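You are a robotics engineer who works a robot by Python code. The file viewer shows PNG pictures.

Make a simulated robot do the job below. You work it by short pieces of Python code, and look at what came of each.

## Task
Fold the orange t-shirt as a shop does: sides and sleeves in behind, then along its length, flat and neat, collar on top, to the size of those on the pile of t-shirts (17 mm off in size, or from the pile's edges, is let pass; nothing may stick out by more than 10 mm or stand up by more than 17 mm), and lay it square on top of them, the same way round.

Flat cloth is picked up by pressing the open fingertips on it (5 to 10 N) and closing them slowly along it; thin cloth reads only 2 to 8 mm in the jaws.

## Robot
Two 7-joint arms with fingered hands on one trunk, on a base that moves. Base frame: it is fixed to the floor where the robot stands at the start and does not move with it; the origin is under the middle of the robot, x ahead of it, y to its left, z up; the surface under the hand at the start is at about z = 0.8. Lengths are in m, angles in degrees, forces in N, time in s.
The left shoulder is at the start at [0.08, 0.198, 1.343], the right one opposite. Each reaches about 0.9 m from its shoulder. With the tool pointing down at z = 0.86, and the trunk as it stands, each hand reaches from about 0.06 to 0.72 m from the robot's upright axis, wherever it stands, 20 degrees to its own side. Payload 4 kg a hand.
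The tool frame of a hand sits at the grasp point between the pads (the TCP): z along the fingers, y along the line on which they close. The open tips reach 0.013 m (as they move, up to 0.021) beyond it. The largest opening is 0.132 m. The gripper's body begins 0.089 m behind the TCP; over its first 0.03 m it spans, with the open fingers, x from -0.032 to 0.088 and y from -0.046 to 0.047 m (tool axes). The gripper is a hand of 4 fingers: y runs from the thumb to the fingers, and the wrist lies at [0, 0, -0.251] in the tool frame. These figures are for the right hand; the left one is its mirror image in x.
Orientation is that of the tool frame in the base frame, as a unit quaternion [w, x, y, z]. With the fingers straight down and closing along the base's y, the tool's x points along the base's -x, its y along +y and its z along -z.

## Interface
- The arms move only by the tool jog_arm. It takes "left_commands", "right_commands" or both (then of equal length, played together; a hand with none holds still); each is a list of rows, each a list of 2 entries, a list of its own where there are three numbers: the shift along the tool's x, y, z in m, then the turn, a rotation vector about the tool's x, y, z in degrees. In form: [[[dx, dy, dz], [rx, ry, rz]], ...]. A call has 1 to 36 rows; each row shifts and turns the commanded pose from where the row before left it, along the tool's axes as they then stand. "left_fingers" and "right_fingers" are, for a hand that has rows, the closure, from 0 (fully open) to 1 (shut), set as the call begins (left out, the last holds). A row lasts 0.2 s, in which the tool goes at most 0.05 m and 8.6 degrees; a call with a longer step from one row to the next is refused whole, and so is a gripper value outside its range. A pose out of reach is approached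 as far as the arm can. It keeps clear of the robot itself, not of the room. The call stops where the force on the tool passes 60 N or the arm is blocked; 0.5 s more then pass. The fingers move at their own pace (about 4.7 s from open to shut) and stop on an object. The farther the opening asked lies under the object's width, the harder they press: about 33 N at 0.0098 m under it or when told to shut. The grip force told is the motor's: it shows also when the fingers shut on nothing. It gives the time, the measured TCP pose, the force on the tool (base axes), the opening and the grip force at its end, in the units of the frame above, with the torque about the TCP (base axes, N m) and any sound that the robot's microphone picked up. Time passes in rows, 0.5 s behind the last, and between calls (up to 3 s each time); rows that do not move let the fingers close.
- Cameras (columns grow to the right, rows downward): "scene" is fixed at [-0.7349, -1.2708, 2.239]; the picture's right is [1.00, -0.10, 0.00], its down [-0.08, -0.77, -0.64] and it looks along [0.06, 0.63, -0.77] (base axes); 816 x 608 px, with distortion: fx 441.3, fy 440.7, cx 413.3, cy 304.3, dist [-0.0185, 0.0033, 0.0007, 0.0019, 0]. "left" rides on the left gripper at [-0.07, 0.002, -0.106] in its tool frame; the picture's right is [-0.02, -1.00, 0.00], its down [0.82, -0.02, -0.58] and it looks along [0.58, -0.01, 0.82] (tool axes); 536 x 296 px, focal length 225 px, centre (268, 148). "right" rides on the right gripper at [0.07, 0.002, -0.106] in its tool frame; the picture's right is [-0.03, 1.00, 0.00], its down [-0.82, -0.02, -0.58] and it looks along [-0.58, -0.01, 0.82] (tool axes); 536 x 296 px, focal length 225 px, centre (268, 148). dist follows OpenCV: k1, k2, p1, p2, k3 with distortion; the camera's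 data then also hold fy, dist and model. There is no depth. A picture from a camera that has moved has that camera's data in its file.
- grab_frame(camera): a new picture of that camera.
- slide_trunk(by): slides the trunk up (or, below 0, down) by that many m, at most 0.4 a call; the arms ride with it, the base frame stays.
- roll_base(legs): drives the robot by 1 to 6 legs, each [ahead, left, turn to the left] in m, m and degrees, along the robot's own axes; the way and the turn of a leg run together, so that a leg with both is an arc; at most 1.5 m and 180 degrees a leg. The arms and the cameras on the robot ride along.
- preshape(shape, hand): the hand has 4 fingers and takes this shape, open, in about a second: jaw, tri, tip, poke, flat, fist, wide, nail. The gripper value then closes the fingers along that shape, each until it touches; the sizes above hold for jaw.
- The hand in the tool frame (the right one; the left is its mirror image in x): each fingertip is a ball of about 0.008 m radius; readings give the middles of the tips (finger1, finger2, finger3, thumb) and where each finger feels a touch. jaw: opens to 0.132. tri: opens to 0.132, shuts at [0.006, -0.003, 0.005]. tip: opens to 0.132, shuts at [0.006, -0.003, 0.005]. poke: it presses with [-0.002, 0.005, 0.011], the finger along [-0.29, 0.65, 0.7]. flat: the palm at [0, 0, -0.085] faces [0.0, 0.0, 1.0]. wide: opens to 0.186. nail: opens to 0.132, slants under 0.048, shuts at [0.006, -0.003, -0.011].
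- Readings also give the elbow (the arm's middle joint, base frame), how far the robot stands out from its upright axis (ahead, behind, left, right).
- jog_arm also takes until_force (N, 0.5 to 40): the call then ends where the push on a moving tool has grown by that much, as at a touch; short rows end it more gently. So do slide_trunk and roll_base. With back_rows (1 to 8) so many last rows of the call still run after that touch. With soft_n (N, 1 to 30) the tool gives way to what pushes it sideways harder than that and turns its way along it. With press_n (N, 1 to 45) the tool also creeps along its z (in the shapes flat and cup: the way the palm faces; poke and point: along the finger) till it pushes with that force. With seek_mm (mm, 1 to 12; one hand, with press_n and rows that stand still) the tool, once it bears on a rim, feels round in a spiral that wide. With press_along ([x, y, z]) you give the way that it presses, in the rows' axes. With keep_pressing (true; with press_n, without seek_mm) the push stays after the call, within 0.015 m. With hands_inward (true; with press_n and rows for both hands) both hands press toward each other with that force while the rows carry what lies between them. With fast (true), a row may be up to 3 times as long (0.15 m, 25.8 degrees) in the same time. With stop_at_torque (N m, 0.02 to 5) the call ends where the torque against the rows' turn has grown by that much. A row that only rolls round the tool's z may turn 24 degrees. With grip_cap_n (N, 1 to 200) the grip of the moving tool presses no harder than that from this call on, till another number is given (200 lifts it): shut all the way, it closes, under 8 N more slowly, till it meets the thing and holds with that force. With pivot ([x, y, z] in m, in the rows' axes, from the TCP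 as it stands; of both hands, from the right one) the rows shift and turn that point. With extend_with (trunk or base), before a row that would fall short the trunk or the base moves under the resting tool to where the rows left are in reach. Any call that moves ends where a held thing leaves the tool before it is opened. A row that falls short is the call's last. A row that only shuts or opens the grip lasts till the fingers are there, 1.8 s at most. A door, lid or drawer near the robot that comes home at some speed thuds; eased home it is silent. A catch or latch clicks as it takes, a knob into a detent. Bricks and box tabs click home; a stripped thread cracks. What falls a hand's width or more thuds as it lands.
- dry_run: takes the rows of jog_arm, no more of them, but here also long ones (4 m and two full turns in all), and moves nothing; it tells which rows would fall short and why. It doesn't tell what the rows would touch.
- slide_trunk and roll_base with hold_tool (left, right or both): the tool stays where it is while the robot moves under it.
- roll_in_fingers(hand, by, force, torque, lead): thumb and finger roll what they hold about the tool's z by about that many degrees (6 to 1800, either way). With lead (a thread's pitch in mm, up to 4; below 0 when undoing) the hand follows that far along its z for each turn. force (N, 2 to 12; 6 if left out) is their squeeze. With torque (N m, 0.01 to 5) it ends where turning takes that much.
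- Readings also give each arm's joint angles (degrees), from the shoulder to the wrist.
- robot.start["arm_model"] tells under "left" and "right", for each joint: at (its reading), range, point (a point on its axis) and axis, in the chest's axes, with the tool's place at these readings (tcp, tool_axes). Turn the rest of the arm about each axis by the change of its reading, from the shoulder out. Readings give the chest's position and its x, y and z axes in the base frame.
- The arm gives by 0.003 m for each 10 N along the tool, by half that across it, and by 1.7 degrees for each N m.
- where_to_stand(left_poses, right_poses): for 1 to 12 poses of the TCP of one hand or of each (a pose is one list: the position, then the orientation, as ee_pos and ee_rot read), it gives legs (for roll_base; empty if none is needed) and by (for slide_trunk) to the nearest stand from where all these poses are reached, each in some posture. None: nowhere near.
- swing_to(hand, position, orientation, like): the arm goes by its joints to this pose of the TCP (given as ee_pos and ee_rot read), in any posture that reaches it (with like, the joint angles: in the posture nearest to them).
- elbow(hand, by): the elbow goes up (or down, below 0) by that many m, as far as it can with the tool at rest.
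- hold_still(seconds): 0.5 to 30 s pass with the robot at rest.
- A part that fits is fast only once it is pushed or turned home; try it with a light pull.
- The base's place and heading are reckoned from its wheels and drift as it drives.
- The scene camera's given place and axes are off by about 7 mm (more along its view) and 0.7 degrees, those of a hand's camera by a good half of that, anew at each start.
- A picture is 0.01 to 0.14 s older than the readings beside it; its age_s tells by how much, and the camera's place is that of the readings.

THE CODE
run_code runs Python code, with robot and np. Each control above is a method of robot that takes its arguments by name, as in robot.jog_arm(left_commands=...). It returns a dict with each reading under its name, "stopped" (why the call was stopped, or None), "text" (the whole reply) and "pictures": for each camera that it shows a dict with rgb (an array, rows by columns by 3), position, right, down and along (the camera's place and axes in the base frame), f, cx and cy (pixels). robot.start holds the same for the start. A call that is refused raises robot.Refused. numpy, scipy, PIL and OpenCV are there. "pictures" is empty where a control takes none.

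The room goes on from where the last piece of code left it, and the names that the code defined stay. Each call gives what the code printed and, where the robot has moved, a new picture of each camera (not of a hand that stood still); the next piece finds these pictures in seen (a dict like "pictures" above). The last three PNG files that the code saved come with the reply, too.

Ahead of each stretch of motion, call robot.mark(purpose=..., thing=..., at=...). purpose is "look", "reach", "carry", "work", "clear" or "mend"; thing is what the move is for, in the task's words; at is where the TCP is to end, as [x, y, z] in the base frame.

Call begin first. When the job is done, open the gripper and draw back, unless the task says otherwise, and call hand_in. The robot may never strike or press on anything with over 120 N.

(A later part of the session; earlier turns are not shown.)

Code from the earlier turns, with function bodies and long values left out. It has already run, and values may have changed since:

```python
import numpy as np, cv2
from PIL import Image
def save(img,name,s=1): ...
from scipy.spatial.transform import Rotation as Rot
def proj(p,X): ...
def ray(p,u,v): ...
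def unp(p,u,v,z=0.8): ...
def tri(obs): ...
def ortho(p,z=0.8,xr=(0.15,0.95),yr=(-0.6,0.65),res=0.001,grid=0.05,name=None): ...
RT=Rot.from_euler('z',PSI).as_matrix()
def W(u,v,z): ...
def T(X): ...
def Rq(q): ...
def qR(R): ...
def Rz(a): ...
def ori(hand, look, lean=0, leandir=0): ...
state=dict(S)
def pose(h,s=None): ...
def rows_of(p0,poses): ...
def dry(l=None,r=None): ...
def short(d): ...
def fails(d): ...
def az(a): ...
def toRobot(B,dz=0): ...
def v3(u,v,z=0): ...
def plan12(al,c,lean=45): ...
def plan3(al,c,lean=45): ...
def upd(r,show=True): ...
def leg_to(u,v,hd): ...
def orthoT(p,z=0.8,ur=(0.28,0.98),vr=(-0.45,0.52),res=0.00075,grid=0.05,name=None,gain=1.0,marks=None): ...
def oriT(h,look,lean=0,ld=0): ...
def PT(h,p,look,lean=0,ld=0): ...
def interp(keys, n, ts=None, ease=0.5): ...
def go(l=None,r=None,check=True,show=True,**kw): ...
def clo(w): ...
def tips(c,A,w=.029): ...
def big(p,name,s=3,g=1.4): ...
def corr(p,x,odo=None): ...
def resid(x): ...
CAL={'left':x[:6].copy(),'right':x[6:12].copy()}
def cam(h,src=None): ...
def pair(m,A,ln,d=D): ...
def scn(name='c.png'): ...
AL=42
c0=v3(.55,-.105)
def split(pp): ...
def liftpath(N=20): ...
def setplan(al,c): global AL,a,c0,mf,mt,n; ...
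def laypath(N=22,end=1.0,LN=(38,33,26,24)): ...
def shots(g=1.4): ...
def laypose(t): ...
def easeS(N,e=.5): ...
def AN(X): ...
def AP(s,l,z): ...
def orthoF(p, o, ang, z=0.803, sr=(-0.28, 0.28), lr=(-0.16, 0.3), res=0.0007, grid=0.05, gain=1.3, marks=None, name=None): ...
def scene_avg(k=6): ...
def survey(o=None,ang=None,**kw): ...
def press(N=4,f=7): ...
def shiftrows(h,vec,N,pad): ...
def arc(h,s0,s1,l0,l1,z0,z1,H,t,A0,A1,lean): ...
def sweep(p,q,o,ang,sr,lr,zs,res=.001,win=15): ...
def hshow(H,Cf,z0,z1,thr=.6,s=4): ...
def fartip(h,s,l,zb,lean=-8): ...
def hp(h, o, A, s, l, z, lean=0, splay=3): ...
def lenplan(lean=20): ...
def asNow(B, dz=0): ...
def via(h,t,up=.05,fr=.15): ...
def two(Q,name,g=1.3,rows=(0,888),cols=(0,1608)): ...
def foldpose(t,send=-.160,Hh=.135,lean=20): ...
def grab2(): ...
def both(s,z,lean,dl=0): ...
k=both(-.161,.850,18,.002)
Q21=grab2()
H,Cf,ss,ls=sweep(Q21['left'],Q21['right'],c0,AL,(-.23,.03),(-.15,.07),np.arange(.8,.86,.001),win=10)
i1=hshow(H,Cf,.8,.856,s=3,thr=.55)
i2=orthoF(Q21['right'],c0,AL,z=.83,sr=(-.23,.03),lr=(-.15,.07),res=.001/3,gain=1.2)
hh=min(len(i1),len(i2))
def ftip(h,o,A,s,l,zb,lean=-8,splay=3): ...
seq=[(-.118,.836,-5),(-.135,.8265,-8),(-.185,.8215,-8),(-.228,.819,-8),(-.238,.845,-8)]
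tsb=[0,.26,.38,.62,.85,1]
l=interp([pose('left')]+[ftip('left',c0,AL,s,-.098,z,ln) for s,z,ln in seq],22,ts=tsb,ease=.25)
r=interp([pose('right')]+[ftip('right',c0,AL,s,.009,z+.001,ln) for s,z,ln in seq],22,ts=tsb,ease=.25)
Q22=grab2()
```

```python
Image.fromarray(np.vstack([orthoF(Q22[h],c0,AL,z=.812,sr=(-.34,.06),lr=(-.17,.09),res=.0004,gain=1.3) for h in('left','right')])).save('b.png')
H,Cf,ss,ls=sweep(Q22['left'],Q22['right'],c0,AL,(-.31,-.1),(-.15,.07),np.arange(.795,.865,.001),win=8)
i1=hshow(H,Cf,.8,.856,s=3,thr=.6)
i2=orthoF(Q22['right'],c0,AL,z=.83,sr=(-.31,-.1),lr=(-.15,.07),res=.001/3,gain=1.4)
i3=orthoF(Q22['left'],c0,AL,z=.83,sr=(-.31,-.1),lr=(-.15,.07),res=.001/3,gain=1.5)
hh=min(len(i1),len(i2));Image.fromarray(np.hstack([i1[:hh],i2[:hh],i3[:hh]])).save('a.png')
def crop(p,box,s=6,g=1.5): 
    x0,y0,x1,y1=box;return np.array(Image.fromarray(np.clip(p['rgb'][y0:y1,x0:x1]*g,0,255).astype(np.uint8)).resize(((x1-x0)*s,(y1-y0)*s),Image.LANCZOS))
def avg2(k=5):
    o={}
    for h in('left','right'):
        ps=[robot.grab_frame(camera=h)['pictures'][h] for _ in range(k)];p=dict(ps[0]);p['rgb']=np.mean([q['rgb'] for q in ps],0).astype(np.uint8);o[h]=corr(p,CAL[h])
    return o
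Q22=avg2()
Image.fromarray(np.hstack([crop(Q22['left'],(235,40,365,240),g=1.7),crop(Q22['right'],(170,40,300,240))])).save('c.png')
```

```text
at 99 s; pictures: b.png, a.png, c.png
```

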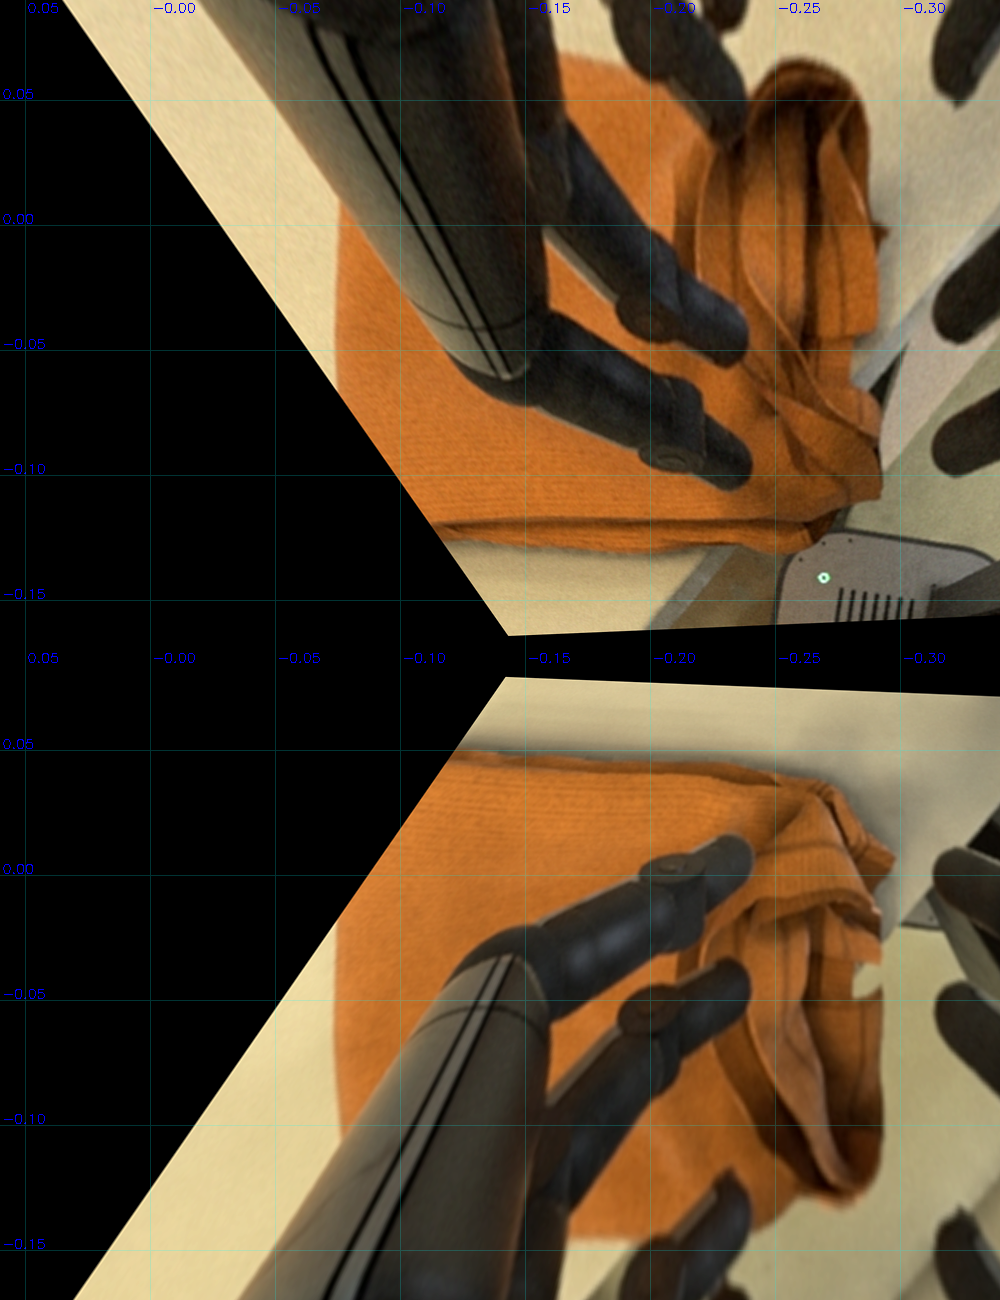

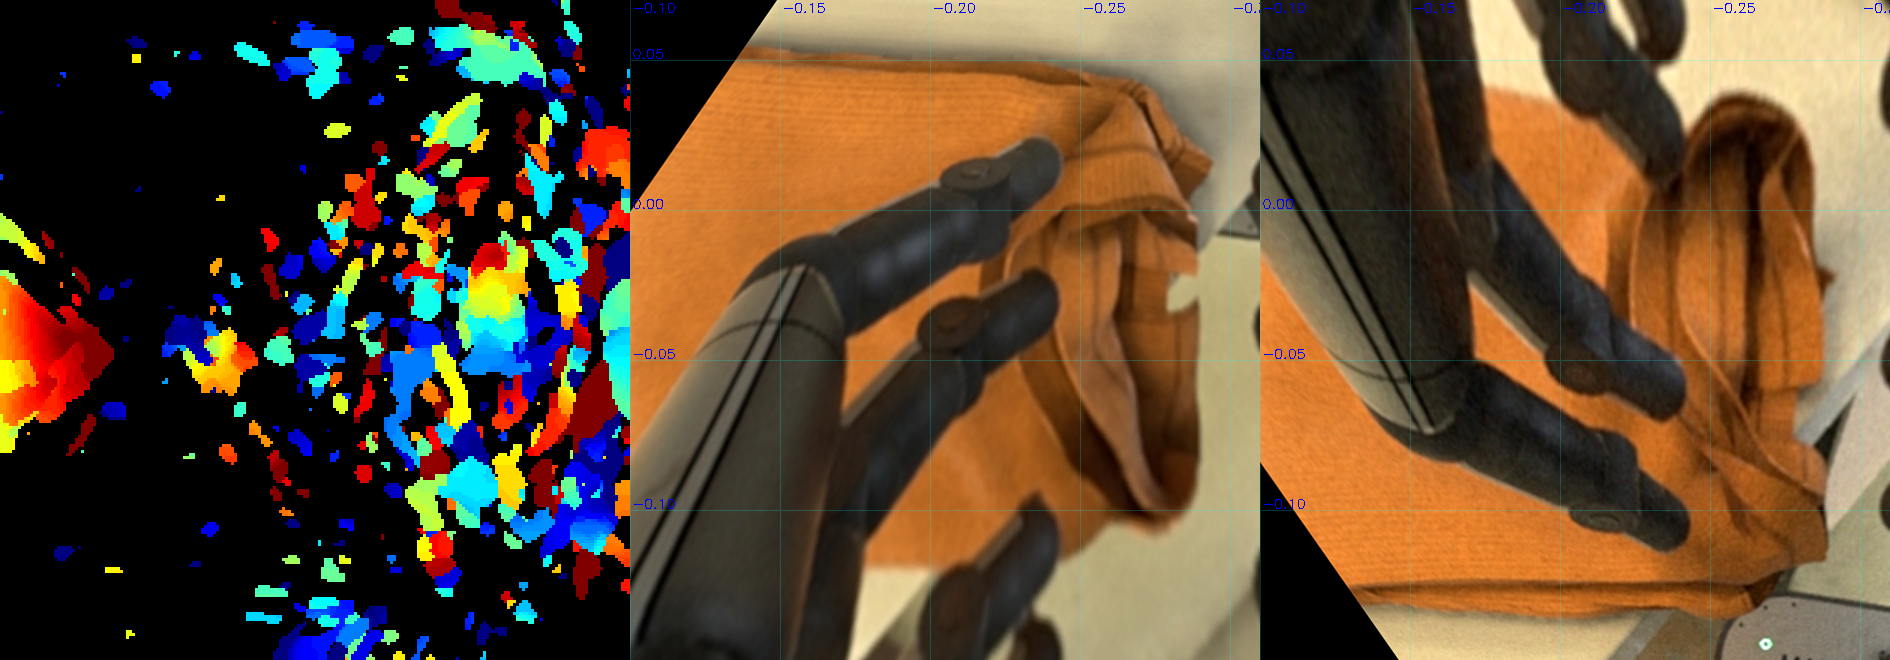

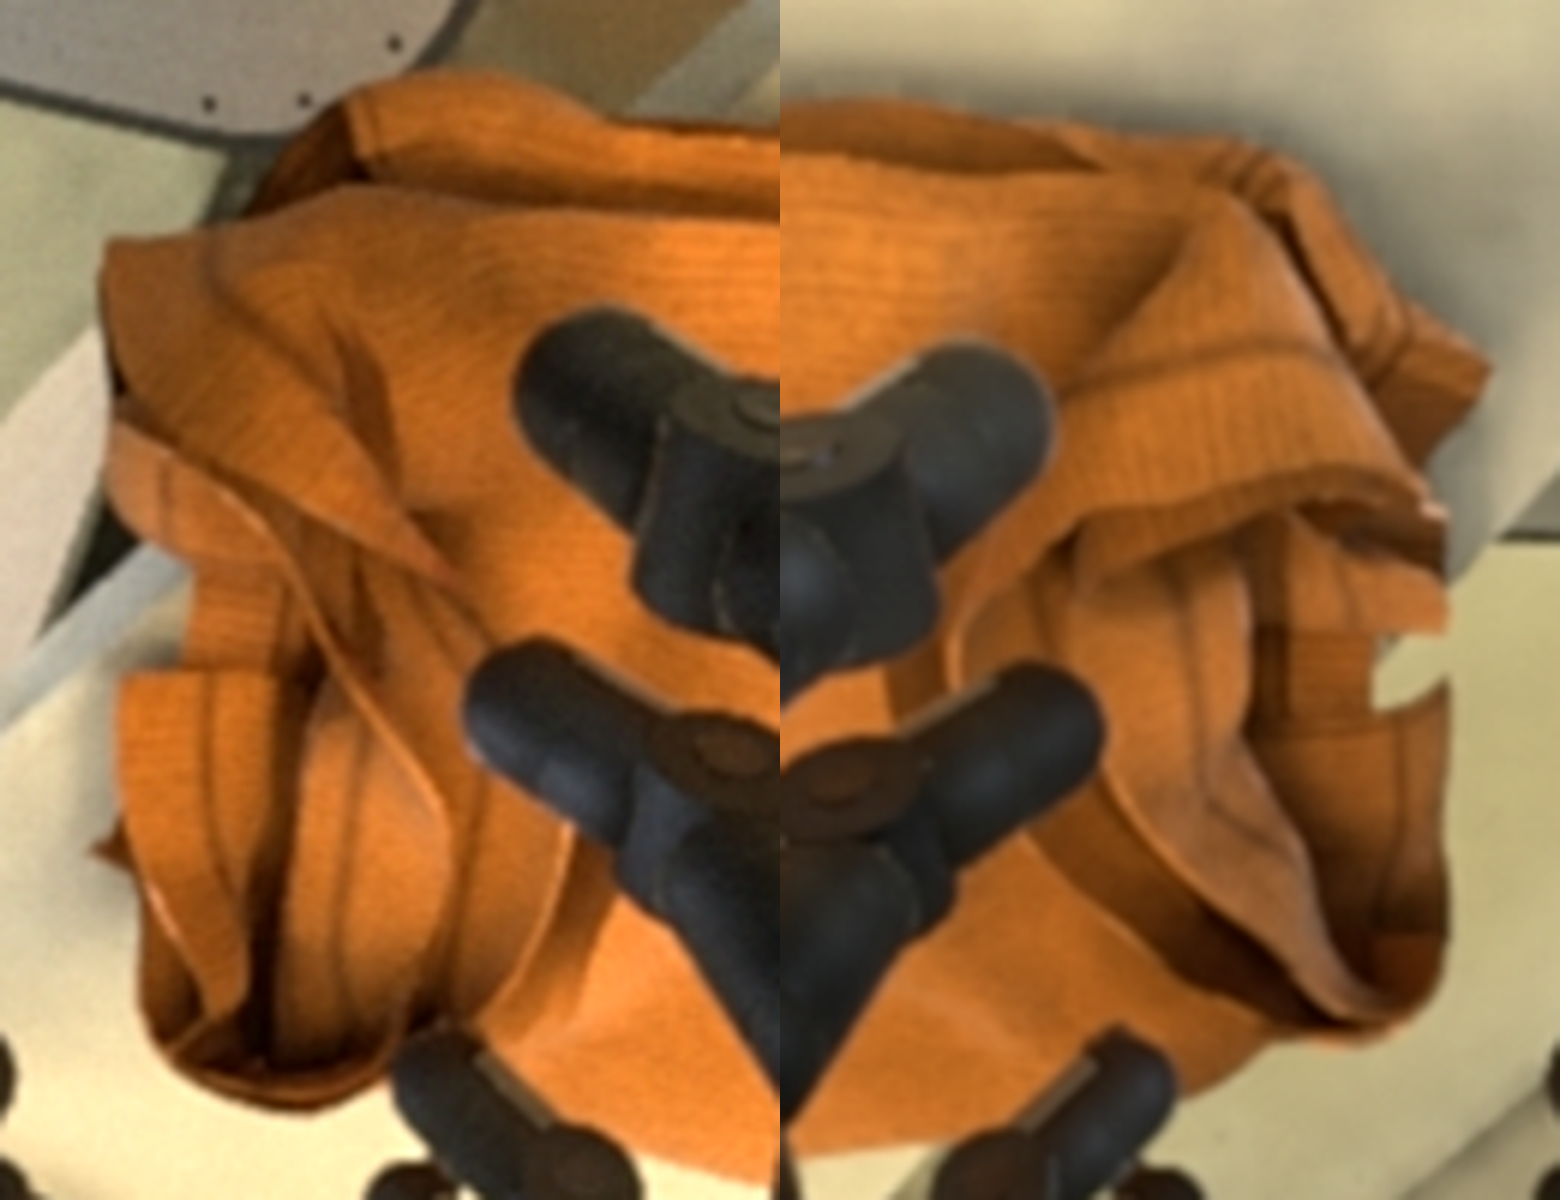

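```python
cl=lambda u,v:(Q22['left'],235+u/6,40+v/6);cr=lambda u,v:(Q22['right'],170+(u-780)/6,40+v/6)
for nm,(p,q) in {'flap2 corner':((120,675),(1446,630)),'flap1 corner':((165,555),(1447,675)),'outer edge':((568,840),(950,640)),'2nd edge':((447,830),(1078,590)),'right top':((280,1108),(1300,470)),'left corner':((105,243),(1440,960)),'neck':((92,853),(1492,372)),'kink':((235,495),(1300,860))}.items():
    X,e=tri([cl(*p),cr(*q)]);print(nm,AN(X),e)
print(AN(np.array(state['left_ee_pos'])),AN(np.array(state['right_ee_pos'])))
# edges traced in both views, shown as curves of height against l along matching s
edgeL={'outer':[(455,580),(500,645),(568,830),(555,900),(515,985),(470,1025)],'second':[(235,495),(290,585),(350,690),(410,770),(445,820),(445,900),(410,980)]}
for k,pts in edgeL.items():
    for z in(.82,.83,.84,.85):
        print(k,z,[tuple((((proj(Q22['right'],unp(*cl(*p),z))-[170,40])*6+[780,0]).round()).astype(int).tolist()) for p in pts])
```

```text
flap2 corner [-0.2921 -0.0381  0.8078] [array([-0.9,  0. ]), array([-0.9, -0. ])]
flap1 corner [-0.2904 -0.0544  0.7982] [array([-4.8,  0. ]), array([-4.5,  0.1])]
outer edge [-0.2216 -0.0239  0.8175] [array([-1.2, -0.4]), array([-1.3,  0.3])]
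2nd edge [-0.2393 -0.0198  0.8144] [array([-1.2, -0.3]), array([-1.4,  0.3])]
right top [-0.2649  0.0139  0.8458] [array([-5.8, -0.5]), array([-8.6,  0.9])]
left corner [-0.2916 -0.1094  0.8128] [array([0.3, 0. ]), array([0.2, 0. ])]
neck [-0.2979  0.0039  0.8069] [array([-1.2,  0. ]), array([-1.5, -0. ])]
kink [-0.2709 -0.0773  0.815 ] [array([4.3, 0.4]), array([ 3.4, -0.2])]
[-0.2702 -0.0979  0.8629] [-0.2703  0.008   0.8642]
outer 0.82 [(1155, 873), (1098, 835), (947, 678), (912, 586), (891, 438), (914, 341)]
outer 0.83 [(1168, 950), (1115, 916), (974, 778), (944, 697), (926, 567), (949, 482)]
outer 0.84 [(1182, 1030), (1132, 1000), (1002, 879), (975, 809), (961, 696), (984, 622)]
outer 0.85 [(1197, 1113), (1150, 1087), (1031, 983), (1007, 922), (996, 825), (1018, 762)]
second 0.82 [(1343, 893), (1289, 842), (1216, 769), (1135, 705), (1079, 659), (1037, 554), (1031, 409)]
second 0.83 [(1346, 966), (1295, 921), (1227, 856), (1151, 800), (1098, 759), (1061, 667), (1057, 540)]
second 0.84 [(1350, 1042), (1302, 1002), (1238, 946), (1167, 897), (1119, 862), (1085, 781), (1082, 671)]
second 0.85 [(1354, 1122), (1309, 1087), (1250, 1038), (1184, 996), (1139, 966), (1109, 897), (1108, 802)]
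at 99 s; pictures: none, as the robot has not moved
```

```python
LS,RS=-.093,.003
def sp(s,z,lean): return hp('left',c0,AL,s,LS,z,lean,2.5),hp('right',c0,AL,s,RS,z,lean,2.5)
ks=[sp(-.235,.878,-6),sp(-.192,.862,-4),sp(-.19,.829,-3.5)]
tsf=[0,.3,.62,1]
l=interp([pose('left')]+[k[0] for k in ks],9,ts=tsf,ease=.5);r=interp([pose('right')]+[k[1] for k in ks],9,ts=tsf,ease=.5)
robot.mark(purpose='mend',thing='orange t-shirt',at=r[-1][0].tolist())
go(l,r,left_fingers=clo(.02),right_fingers=clo(.02));res=press(4,7)
def tipsAN(h):
    p,Q=pose(h);return [AN(p+Q@np.array(t)).tolist() for t in state[h+'_fingertips']]
print(tipsAN('left'));print(tipsAN('right'));print([x for x in res['text'].split('\n') if 'touch' in x or 'mean' in x])
Q23=grab2();two(Q23,'a.png',rows=(0,750),g=1.5)
```

```text
t 101.0 stopped: None base [0.16, -0.2244, 39.7] trunk [-0.706, 0.134]
  left uvz [ 0.3491 -0.1583  0.8287] F [0.4, -0.3, 1.4] w 0.02 grip 0.1 J [-52.3, -26.4, 37.7, 102.7, 122.7, 150.4, 1.6]
  right uvz [ 0.4119 -0.2325  0.8289] F [-0.8, -0.3, 1.2] w 0.0205 grip 0.1 J [-14.8, -50.1, 47.8, 110.3, 124.8, 145.6, -51.5]
t 102.5 stopped: None base [0.16, -0.2244, 39.7] trunk [-0.706, 0.134]
  left uvz [ 0.3492 -0.1583  0.825 ] F [1.7, 0.3, 4.3] w 0.0195 grip 0.1 J [-52.4, -26.0, 36.5, 103.0, 123.7, 149.2, 2.6]
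  right uvz [ 0.4119 -0.2322  0.8259] F [-1.0, 0.9, 5.3] w 0.0195 grip 0.0 J [-15.0, -49.6, 46.6, 110.8, 125.6, 144.3, -50.4]
[[-0.2092, -0.1114, 0.8209], [-0.2086, -0.0754, 0.8221], [-0.1723, -0.0755, 0.8195], [-0.1721, -0.1119, 0.818]]
[[-0.2071, 0.0208, 0.8209], [-0.207, -0.0156, 0.8224], [-0.1712, -0.0148, 0.8198], [-0.172, 0.0214, 0.8191]]
['left_mean force: [0.85, 0.14, 2.92]', 'right_mean force: [-0.43, 0.8, 3.64]']
at 103 s; pictures: scene, right, left, a.png
```

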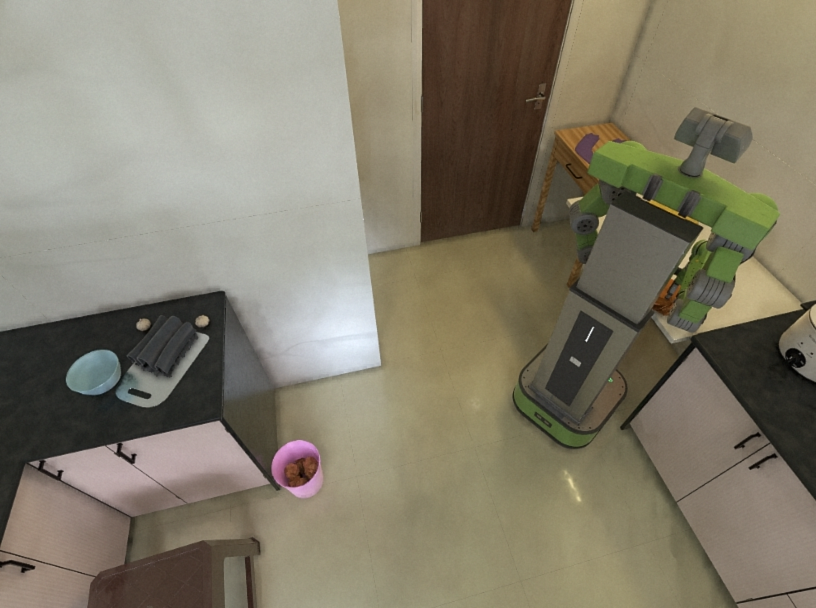

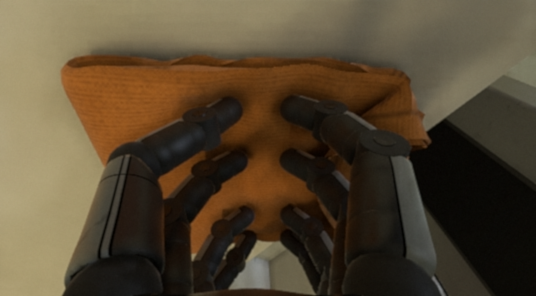

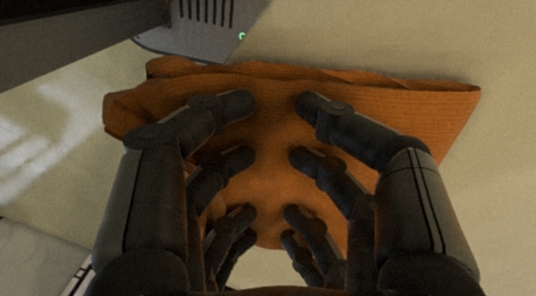

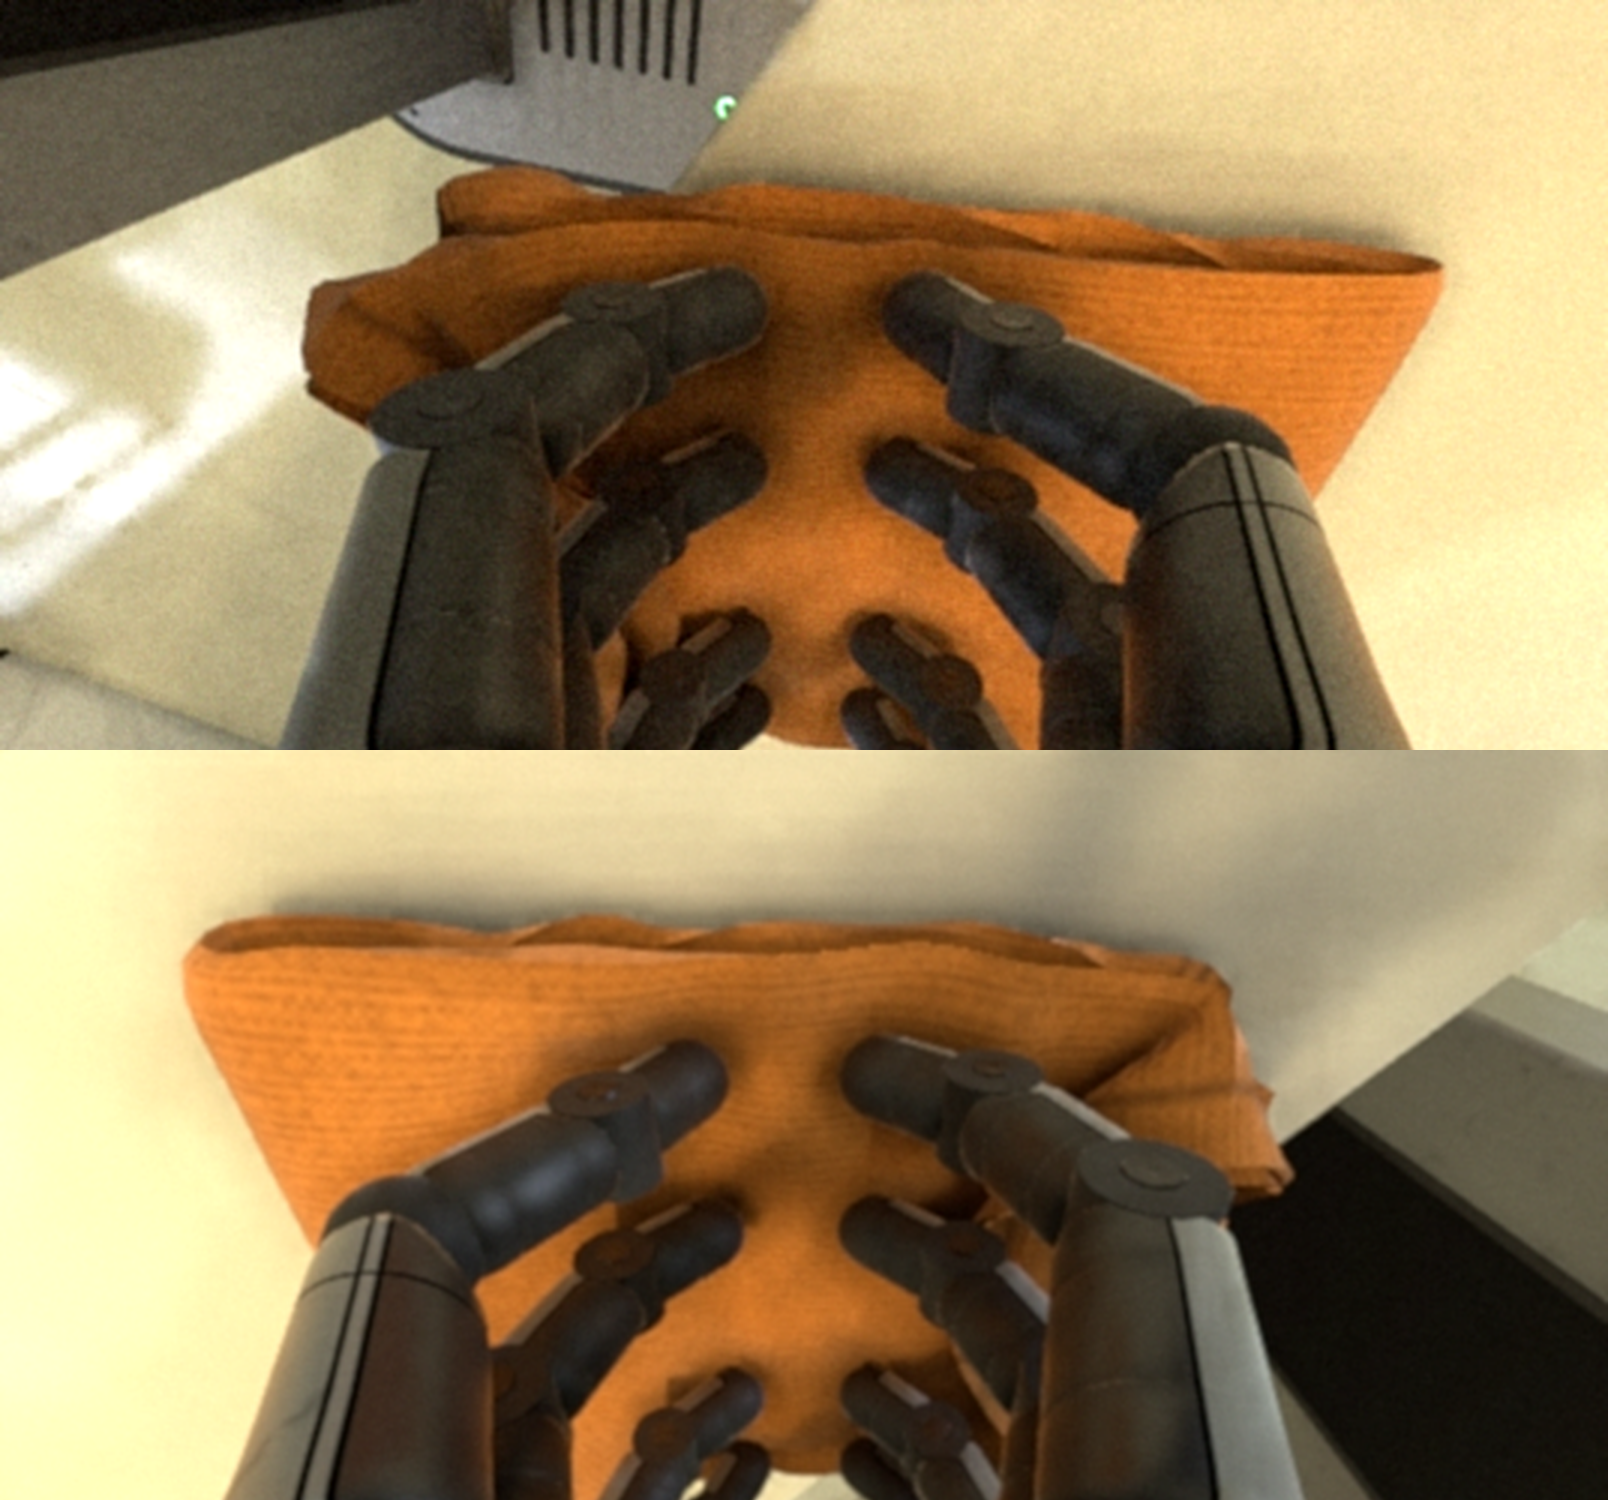

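```python
def spread(w0,w1,dz=-.0012,gap=.0018,A=None):
    A=AL if A is None else A
    N=int(round((w1-w0)/.028/.2));out={}
    for h in('left','right'):
        p,Q=pose(h);ps=[]
        ln0=np.degrees(np.arcsin((RT.T@(-Q[:,2]))@az(A+180)))
        for i in range(1,N+1):
            w=w0+(w1-w0)*i/N;ln=-np.degrees(np.arcsin(gap/(w+.016)))
            ln=ln0+(ln-ln0) if i>2 else ln0+(ln-ln0)*i/3
            dR=Rot.from_rotvec(RT@Rz(A+180)@np.array([0,1.,0])*np.radians(ln-ln0)).as_matrix()
            ps.append((p+RT@(-az(A)*(w-w0)/2+v3(0,0,dz*min(1,i/2))),dR@Q))
        out[h]=ps
    return go(out['left'],out['right'],left_fingers=clo(w1),right_fingers=clo(w1))
robot.mark(purpose='mend',thing='orange t-shirt',at=(RT@AP(-.245,RS,.825)).tolist())
spread(.02,.076)
print(tipsAN('left'));print(tipsAN('right'))
Q24=grab2();two(Q24,'a.png',rows=(0,800),g=1.5)
```

```text
t 105.6 stopped: None base [0.16, -0.2244, 39.7] trunk [-0.706, 0.134]
  left uvz [ 0.3275 -0.1767  0.8236] F [1.6, -1.0, 5.3] w 0.0263 grip 1.2 J [-60.0, -27.5, 33.7, 107.6, 122.9, 146.5, 11.3]
  right uvz [ 0.3901 -0.2498  0.8247] F [0.0, 2.5, 5.0] w 0.0252 grip 1.0 J [-16.5, -53.5, 39.5, 120.4, 131.2, 136.5, -43.3]
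[[-0.2386, -0.1118, 0.8182], [-0.2369, -0.0752, 0.8197], [-0.1988, -0.0748, 0.8196], [-0.1964, -0.1107, 0.8174]]
[[-0.2366, 0.0206, 0.8191], [-0.2349, -0.0161, 0.8204], [-0.197, -0.0161, 0.8199], [-0.1981, 0.0215, 0.8186]]
at 106 s; pictures: scene, right, left, a.png
```

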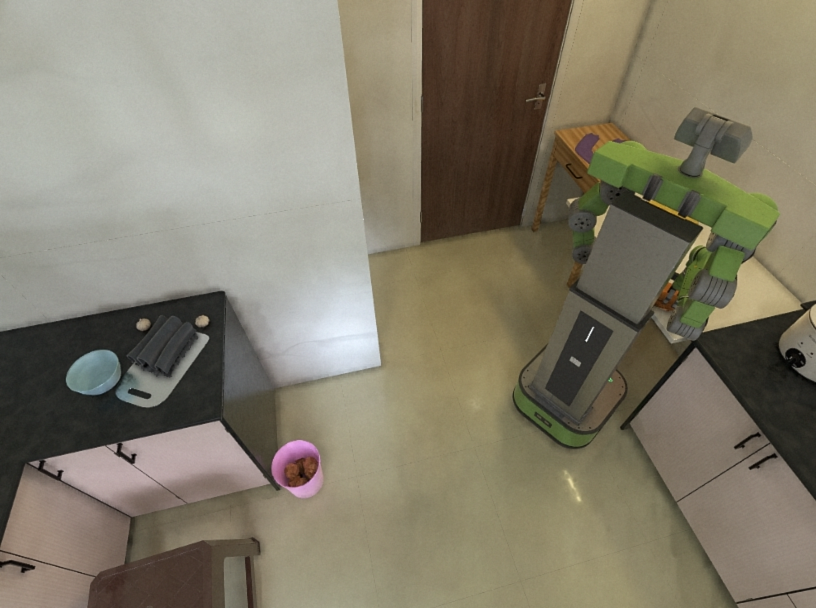

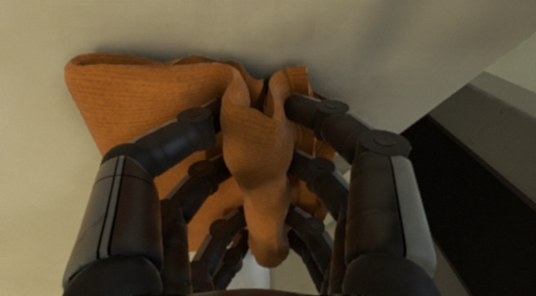

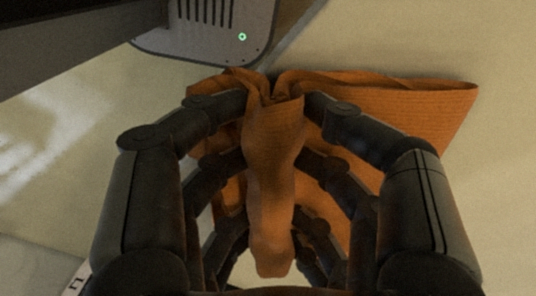

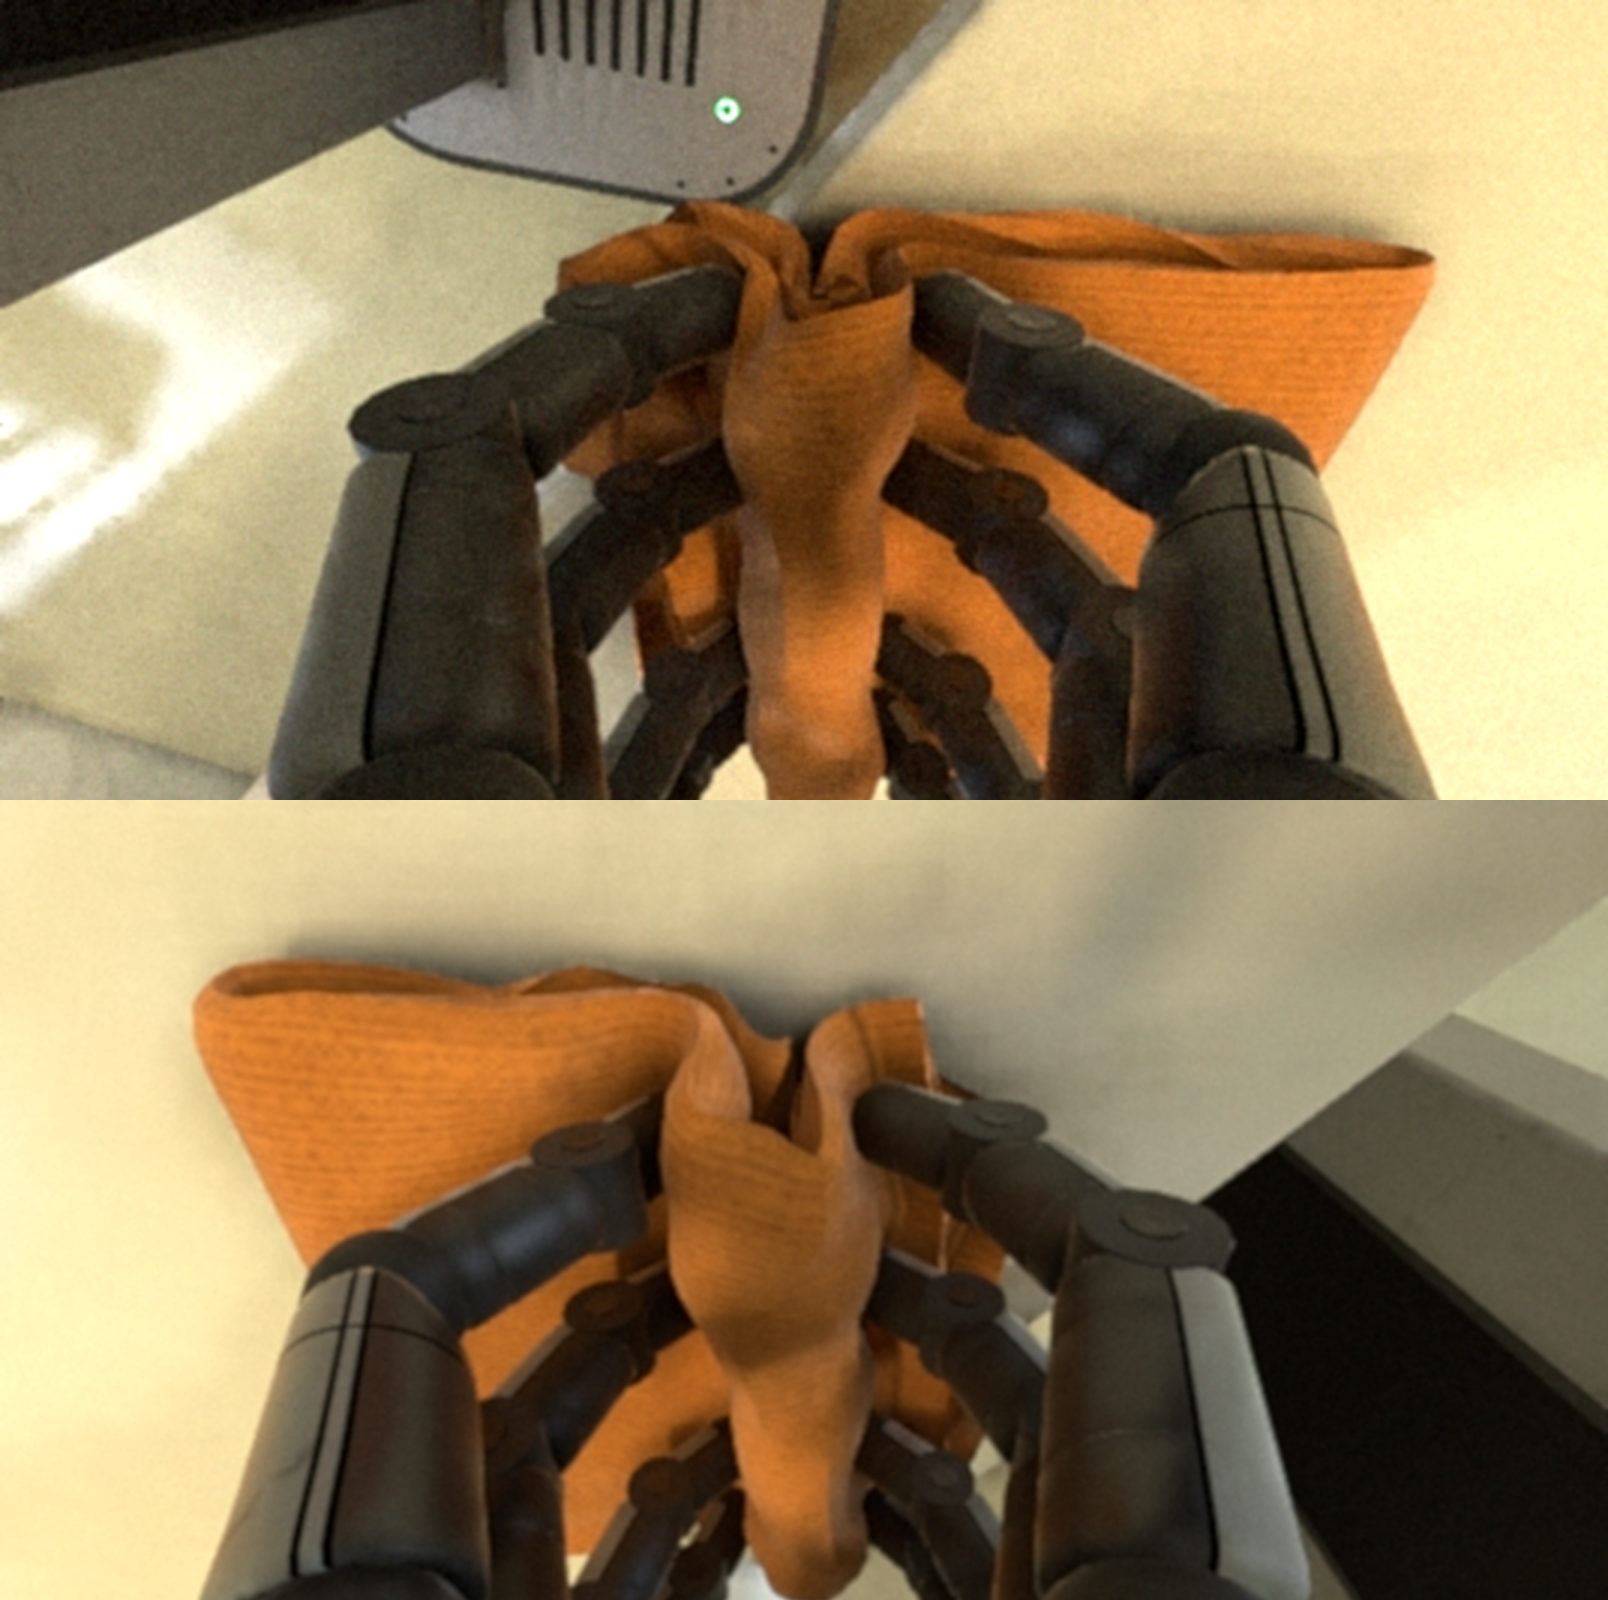

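```python
print({k:v for k,v in state.items() if k not in('arm_model','pictures','text')})
print(clo(.076))
Q24=avg2();two(Q24,'a.png',rows=(100,888),g=1.6)
Image.fromarray(np.vstack([orthoF(Q24[h],c0,AL,z=.812,sr=(-.34,.0),lr=(-.17,.09),res=.0004,gain=1.4) for h in('left','right')])).save('b.png')
r_=robot.grab_frame(camera='left');print(r_['text'])
```

```text
{'stopped': None, 't': 105.6, 'left_ee_pos': [0.3511, -0.1233, 0.8236], 'left_ee_rot': [0.014, 0.937, -0.349, 0.016], 'left_ft_force': [1.6, -1.0, 5.3], 'left_ft_torque': [0.31, 0.2, 0.1], 'left_width': 0.0263, 'left_finger_force': 1.2, 'left_shape': 'jaw', 'left_fingertips': [[-0.0184, 0.02, 0.005], [0.0182, 0.0184, 0.0049], [0.0187, -0.0197, 0.0045], [-0.0173, -0.0222, 0.0052]], 'left_joint angles': [-60.0, -27.5, 33.7, 107.6, 122.9, 146.5, 11.3], 'left_elbow': [0.0709, -0.011, 0.984], 'right_ee_pos': [0.4244, -0.1857, 0.8247], 'right_ee_rot': [0.002, 0.936, -0.352, -0.023], 'right_ft_force': [0.0, 2.5, 5.0], 'right_ft_torque': [-0.39, -0.08, 0.04], 'right_width': 0.0252, 'right_finger_force': 1.0, 'right_shape': 'jaw', 'right_fingertips': [[0.0182, 0.019, 0.0052], [-0.0185, 0.0174, 0.0054], [-0.0186, -0.0205, 0.0052], [0.019, -0.0195, 0.0049]], 'right_joint angles': [-16.5, -53.5, 39.5, 120.4, 131.2, 136.5, -43.3], 'right_elbow': [0.266, -0.44, 1.025], 'trunk travel left (down, up)': [-0.706, 0.134], 'robot x, y, heading': [0.16, -0.2244, 39.7], 'stands out': [0.3, 0.28, 0.35, 0.3], 'chest position': [0.1574, -0.2226, 1.2963], 'chest axes': [[0.77, 0.638, 0.0], [-0.638, 0.77, 0.0001], [0.0001, -0.0001, 1.0]], "left joints allow a turn about the tool's z of": [200.0, -170.0], "right joints allow a turn about the tool's z of": [220.0, -130.0], 'left_mean force': [0.85, 0.14, 2.92], 'right_mean force': [-0.43, 0.8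, 3.64]}
0.4242424242424243
taken
at 106 s; pictures: a.png, b.png
```

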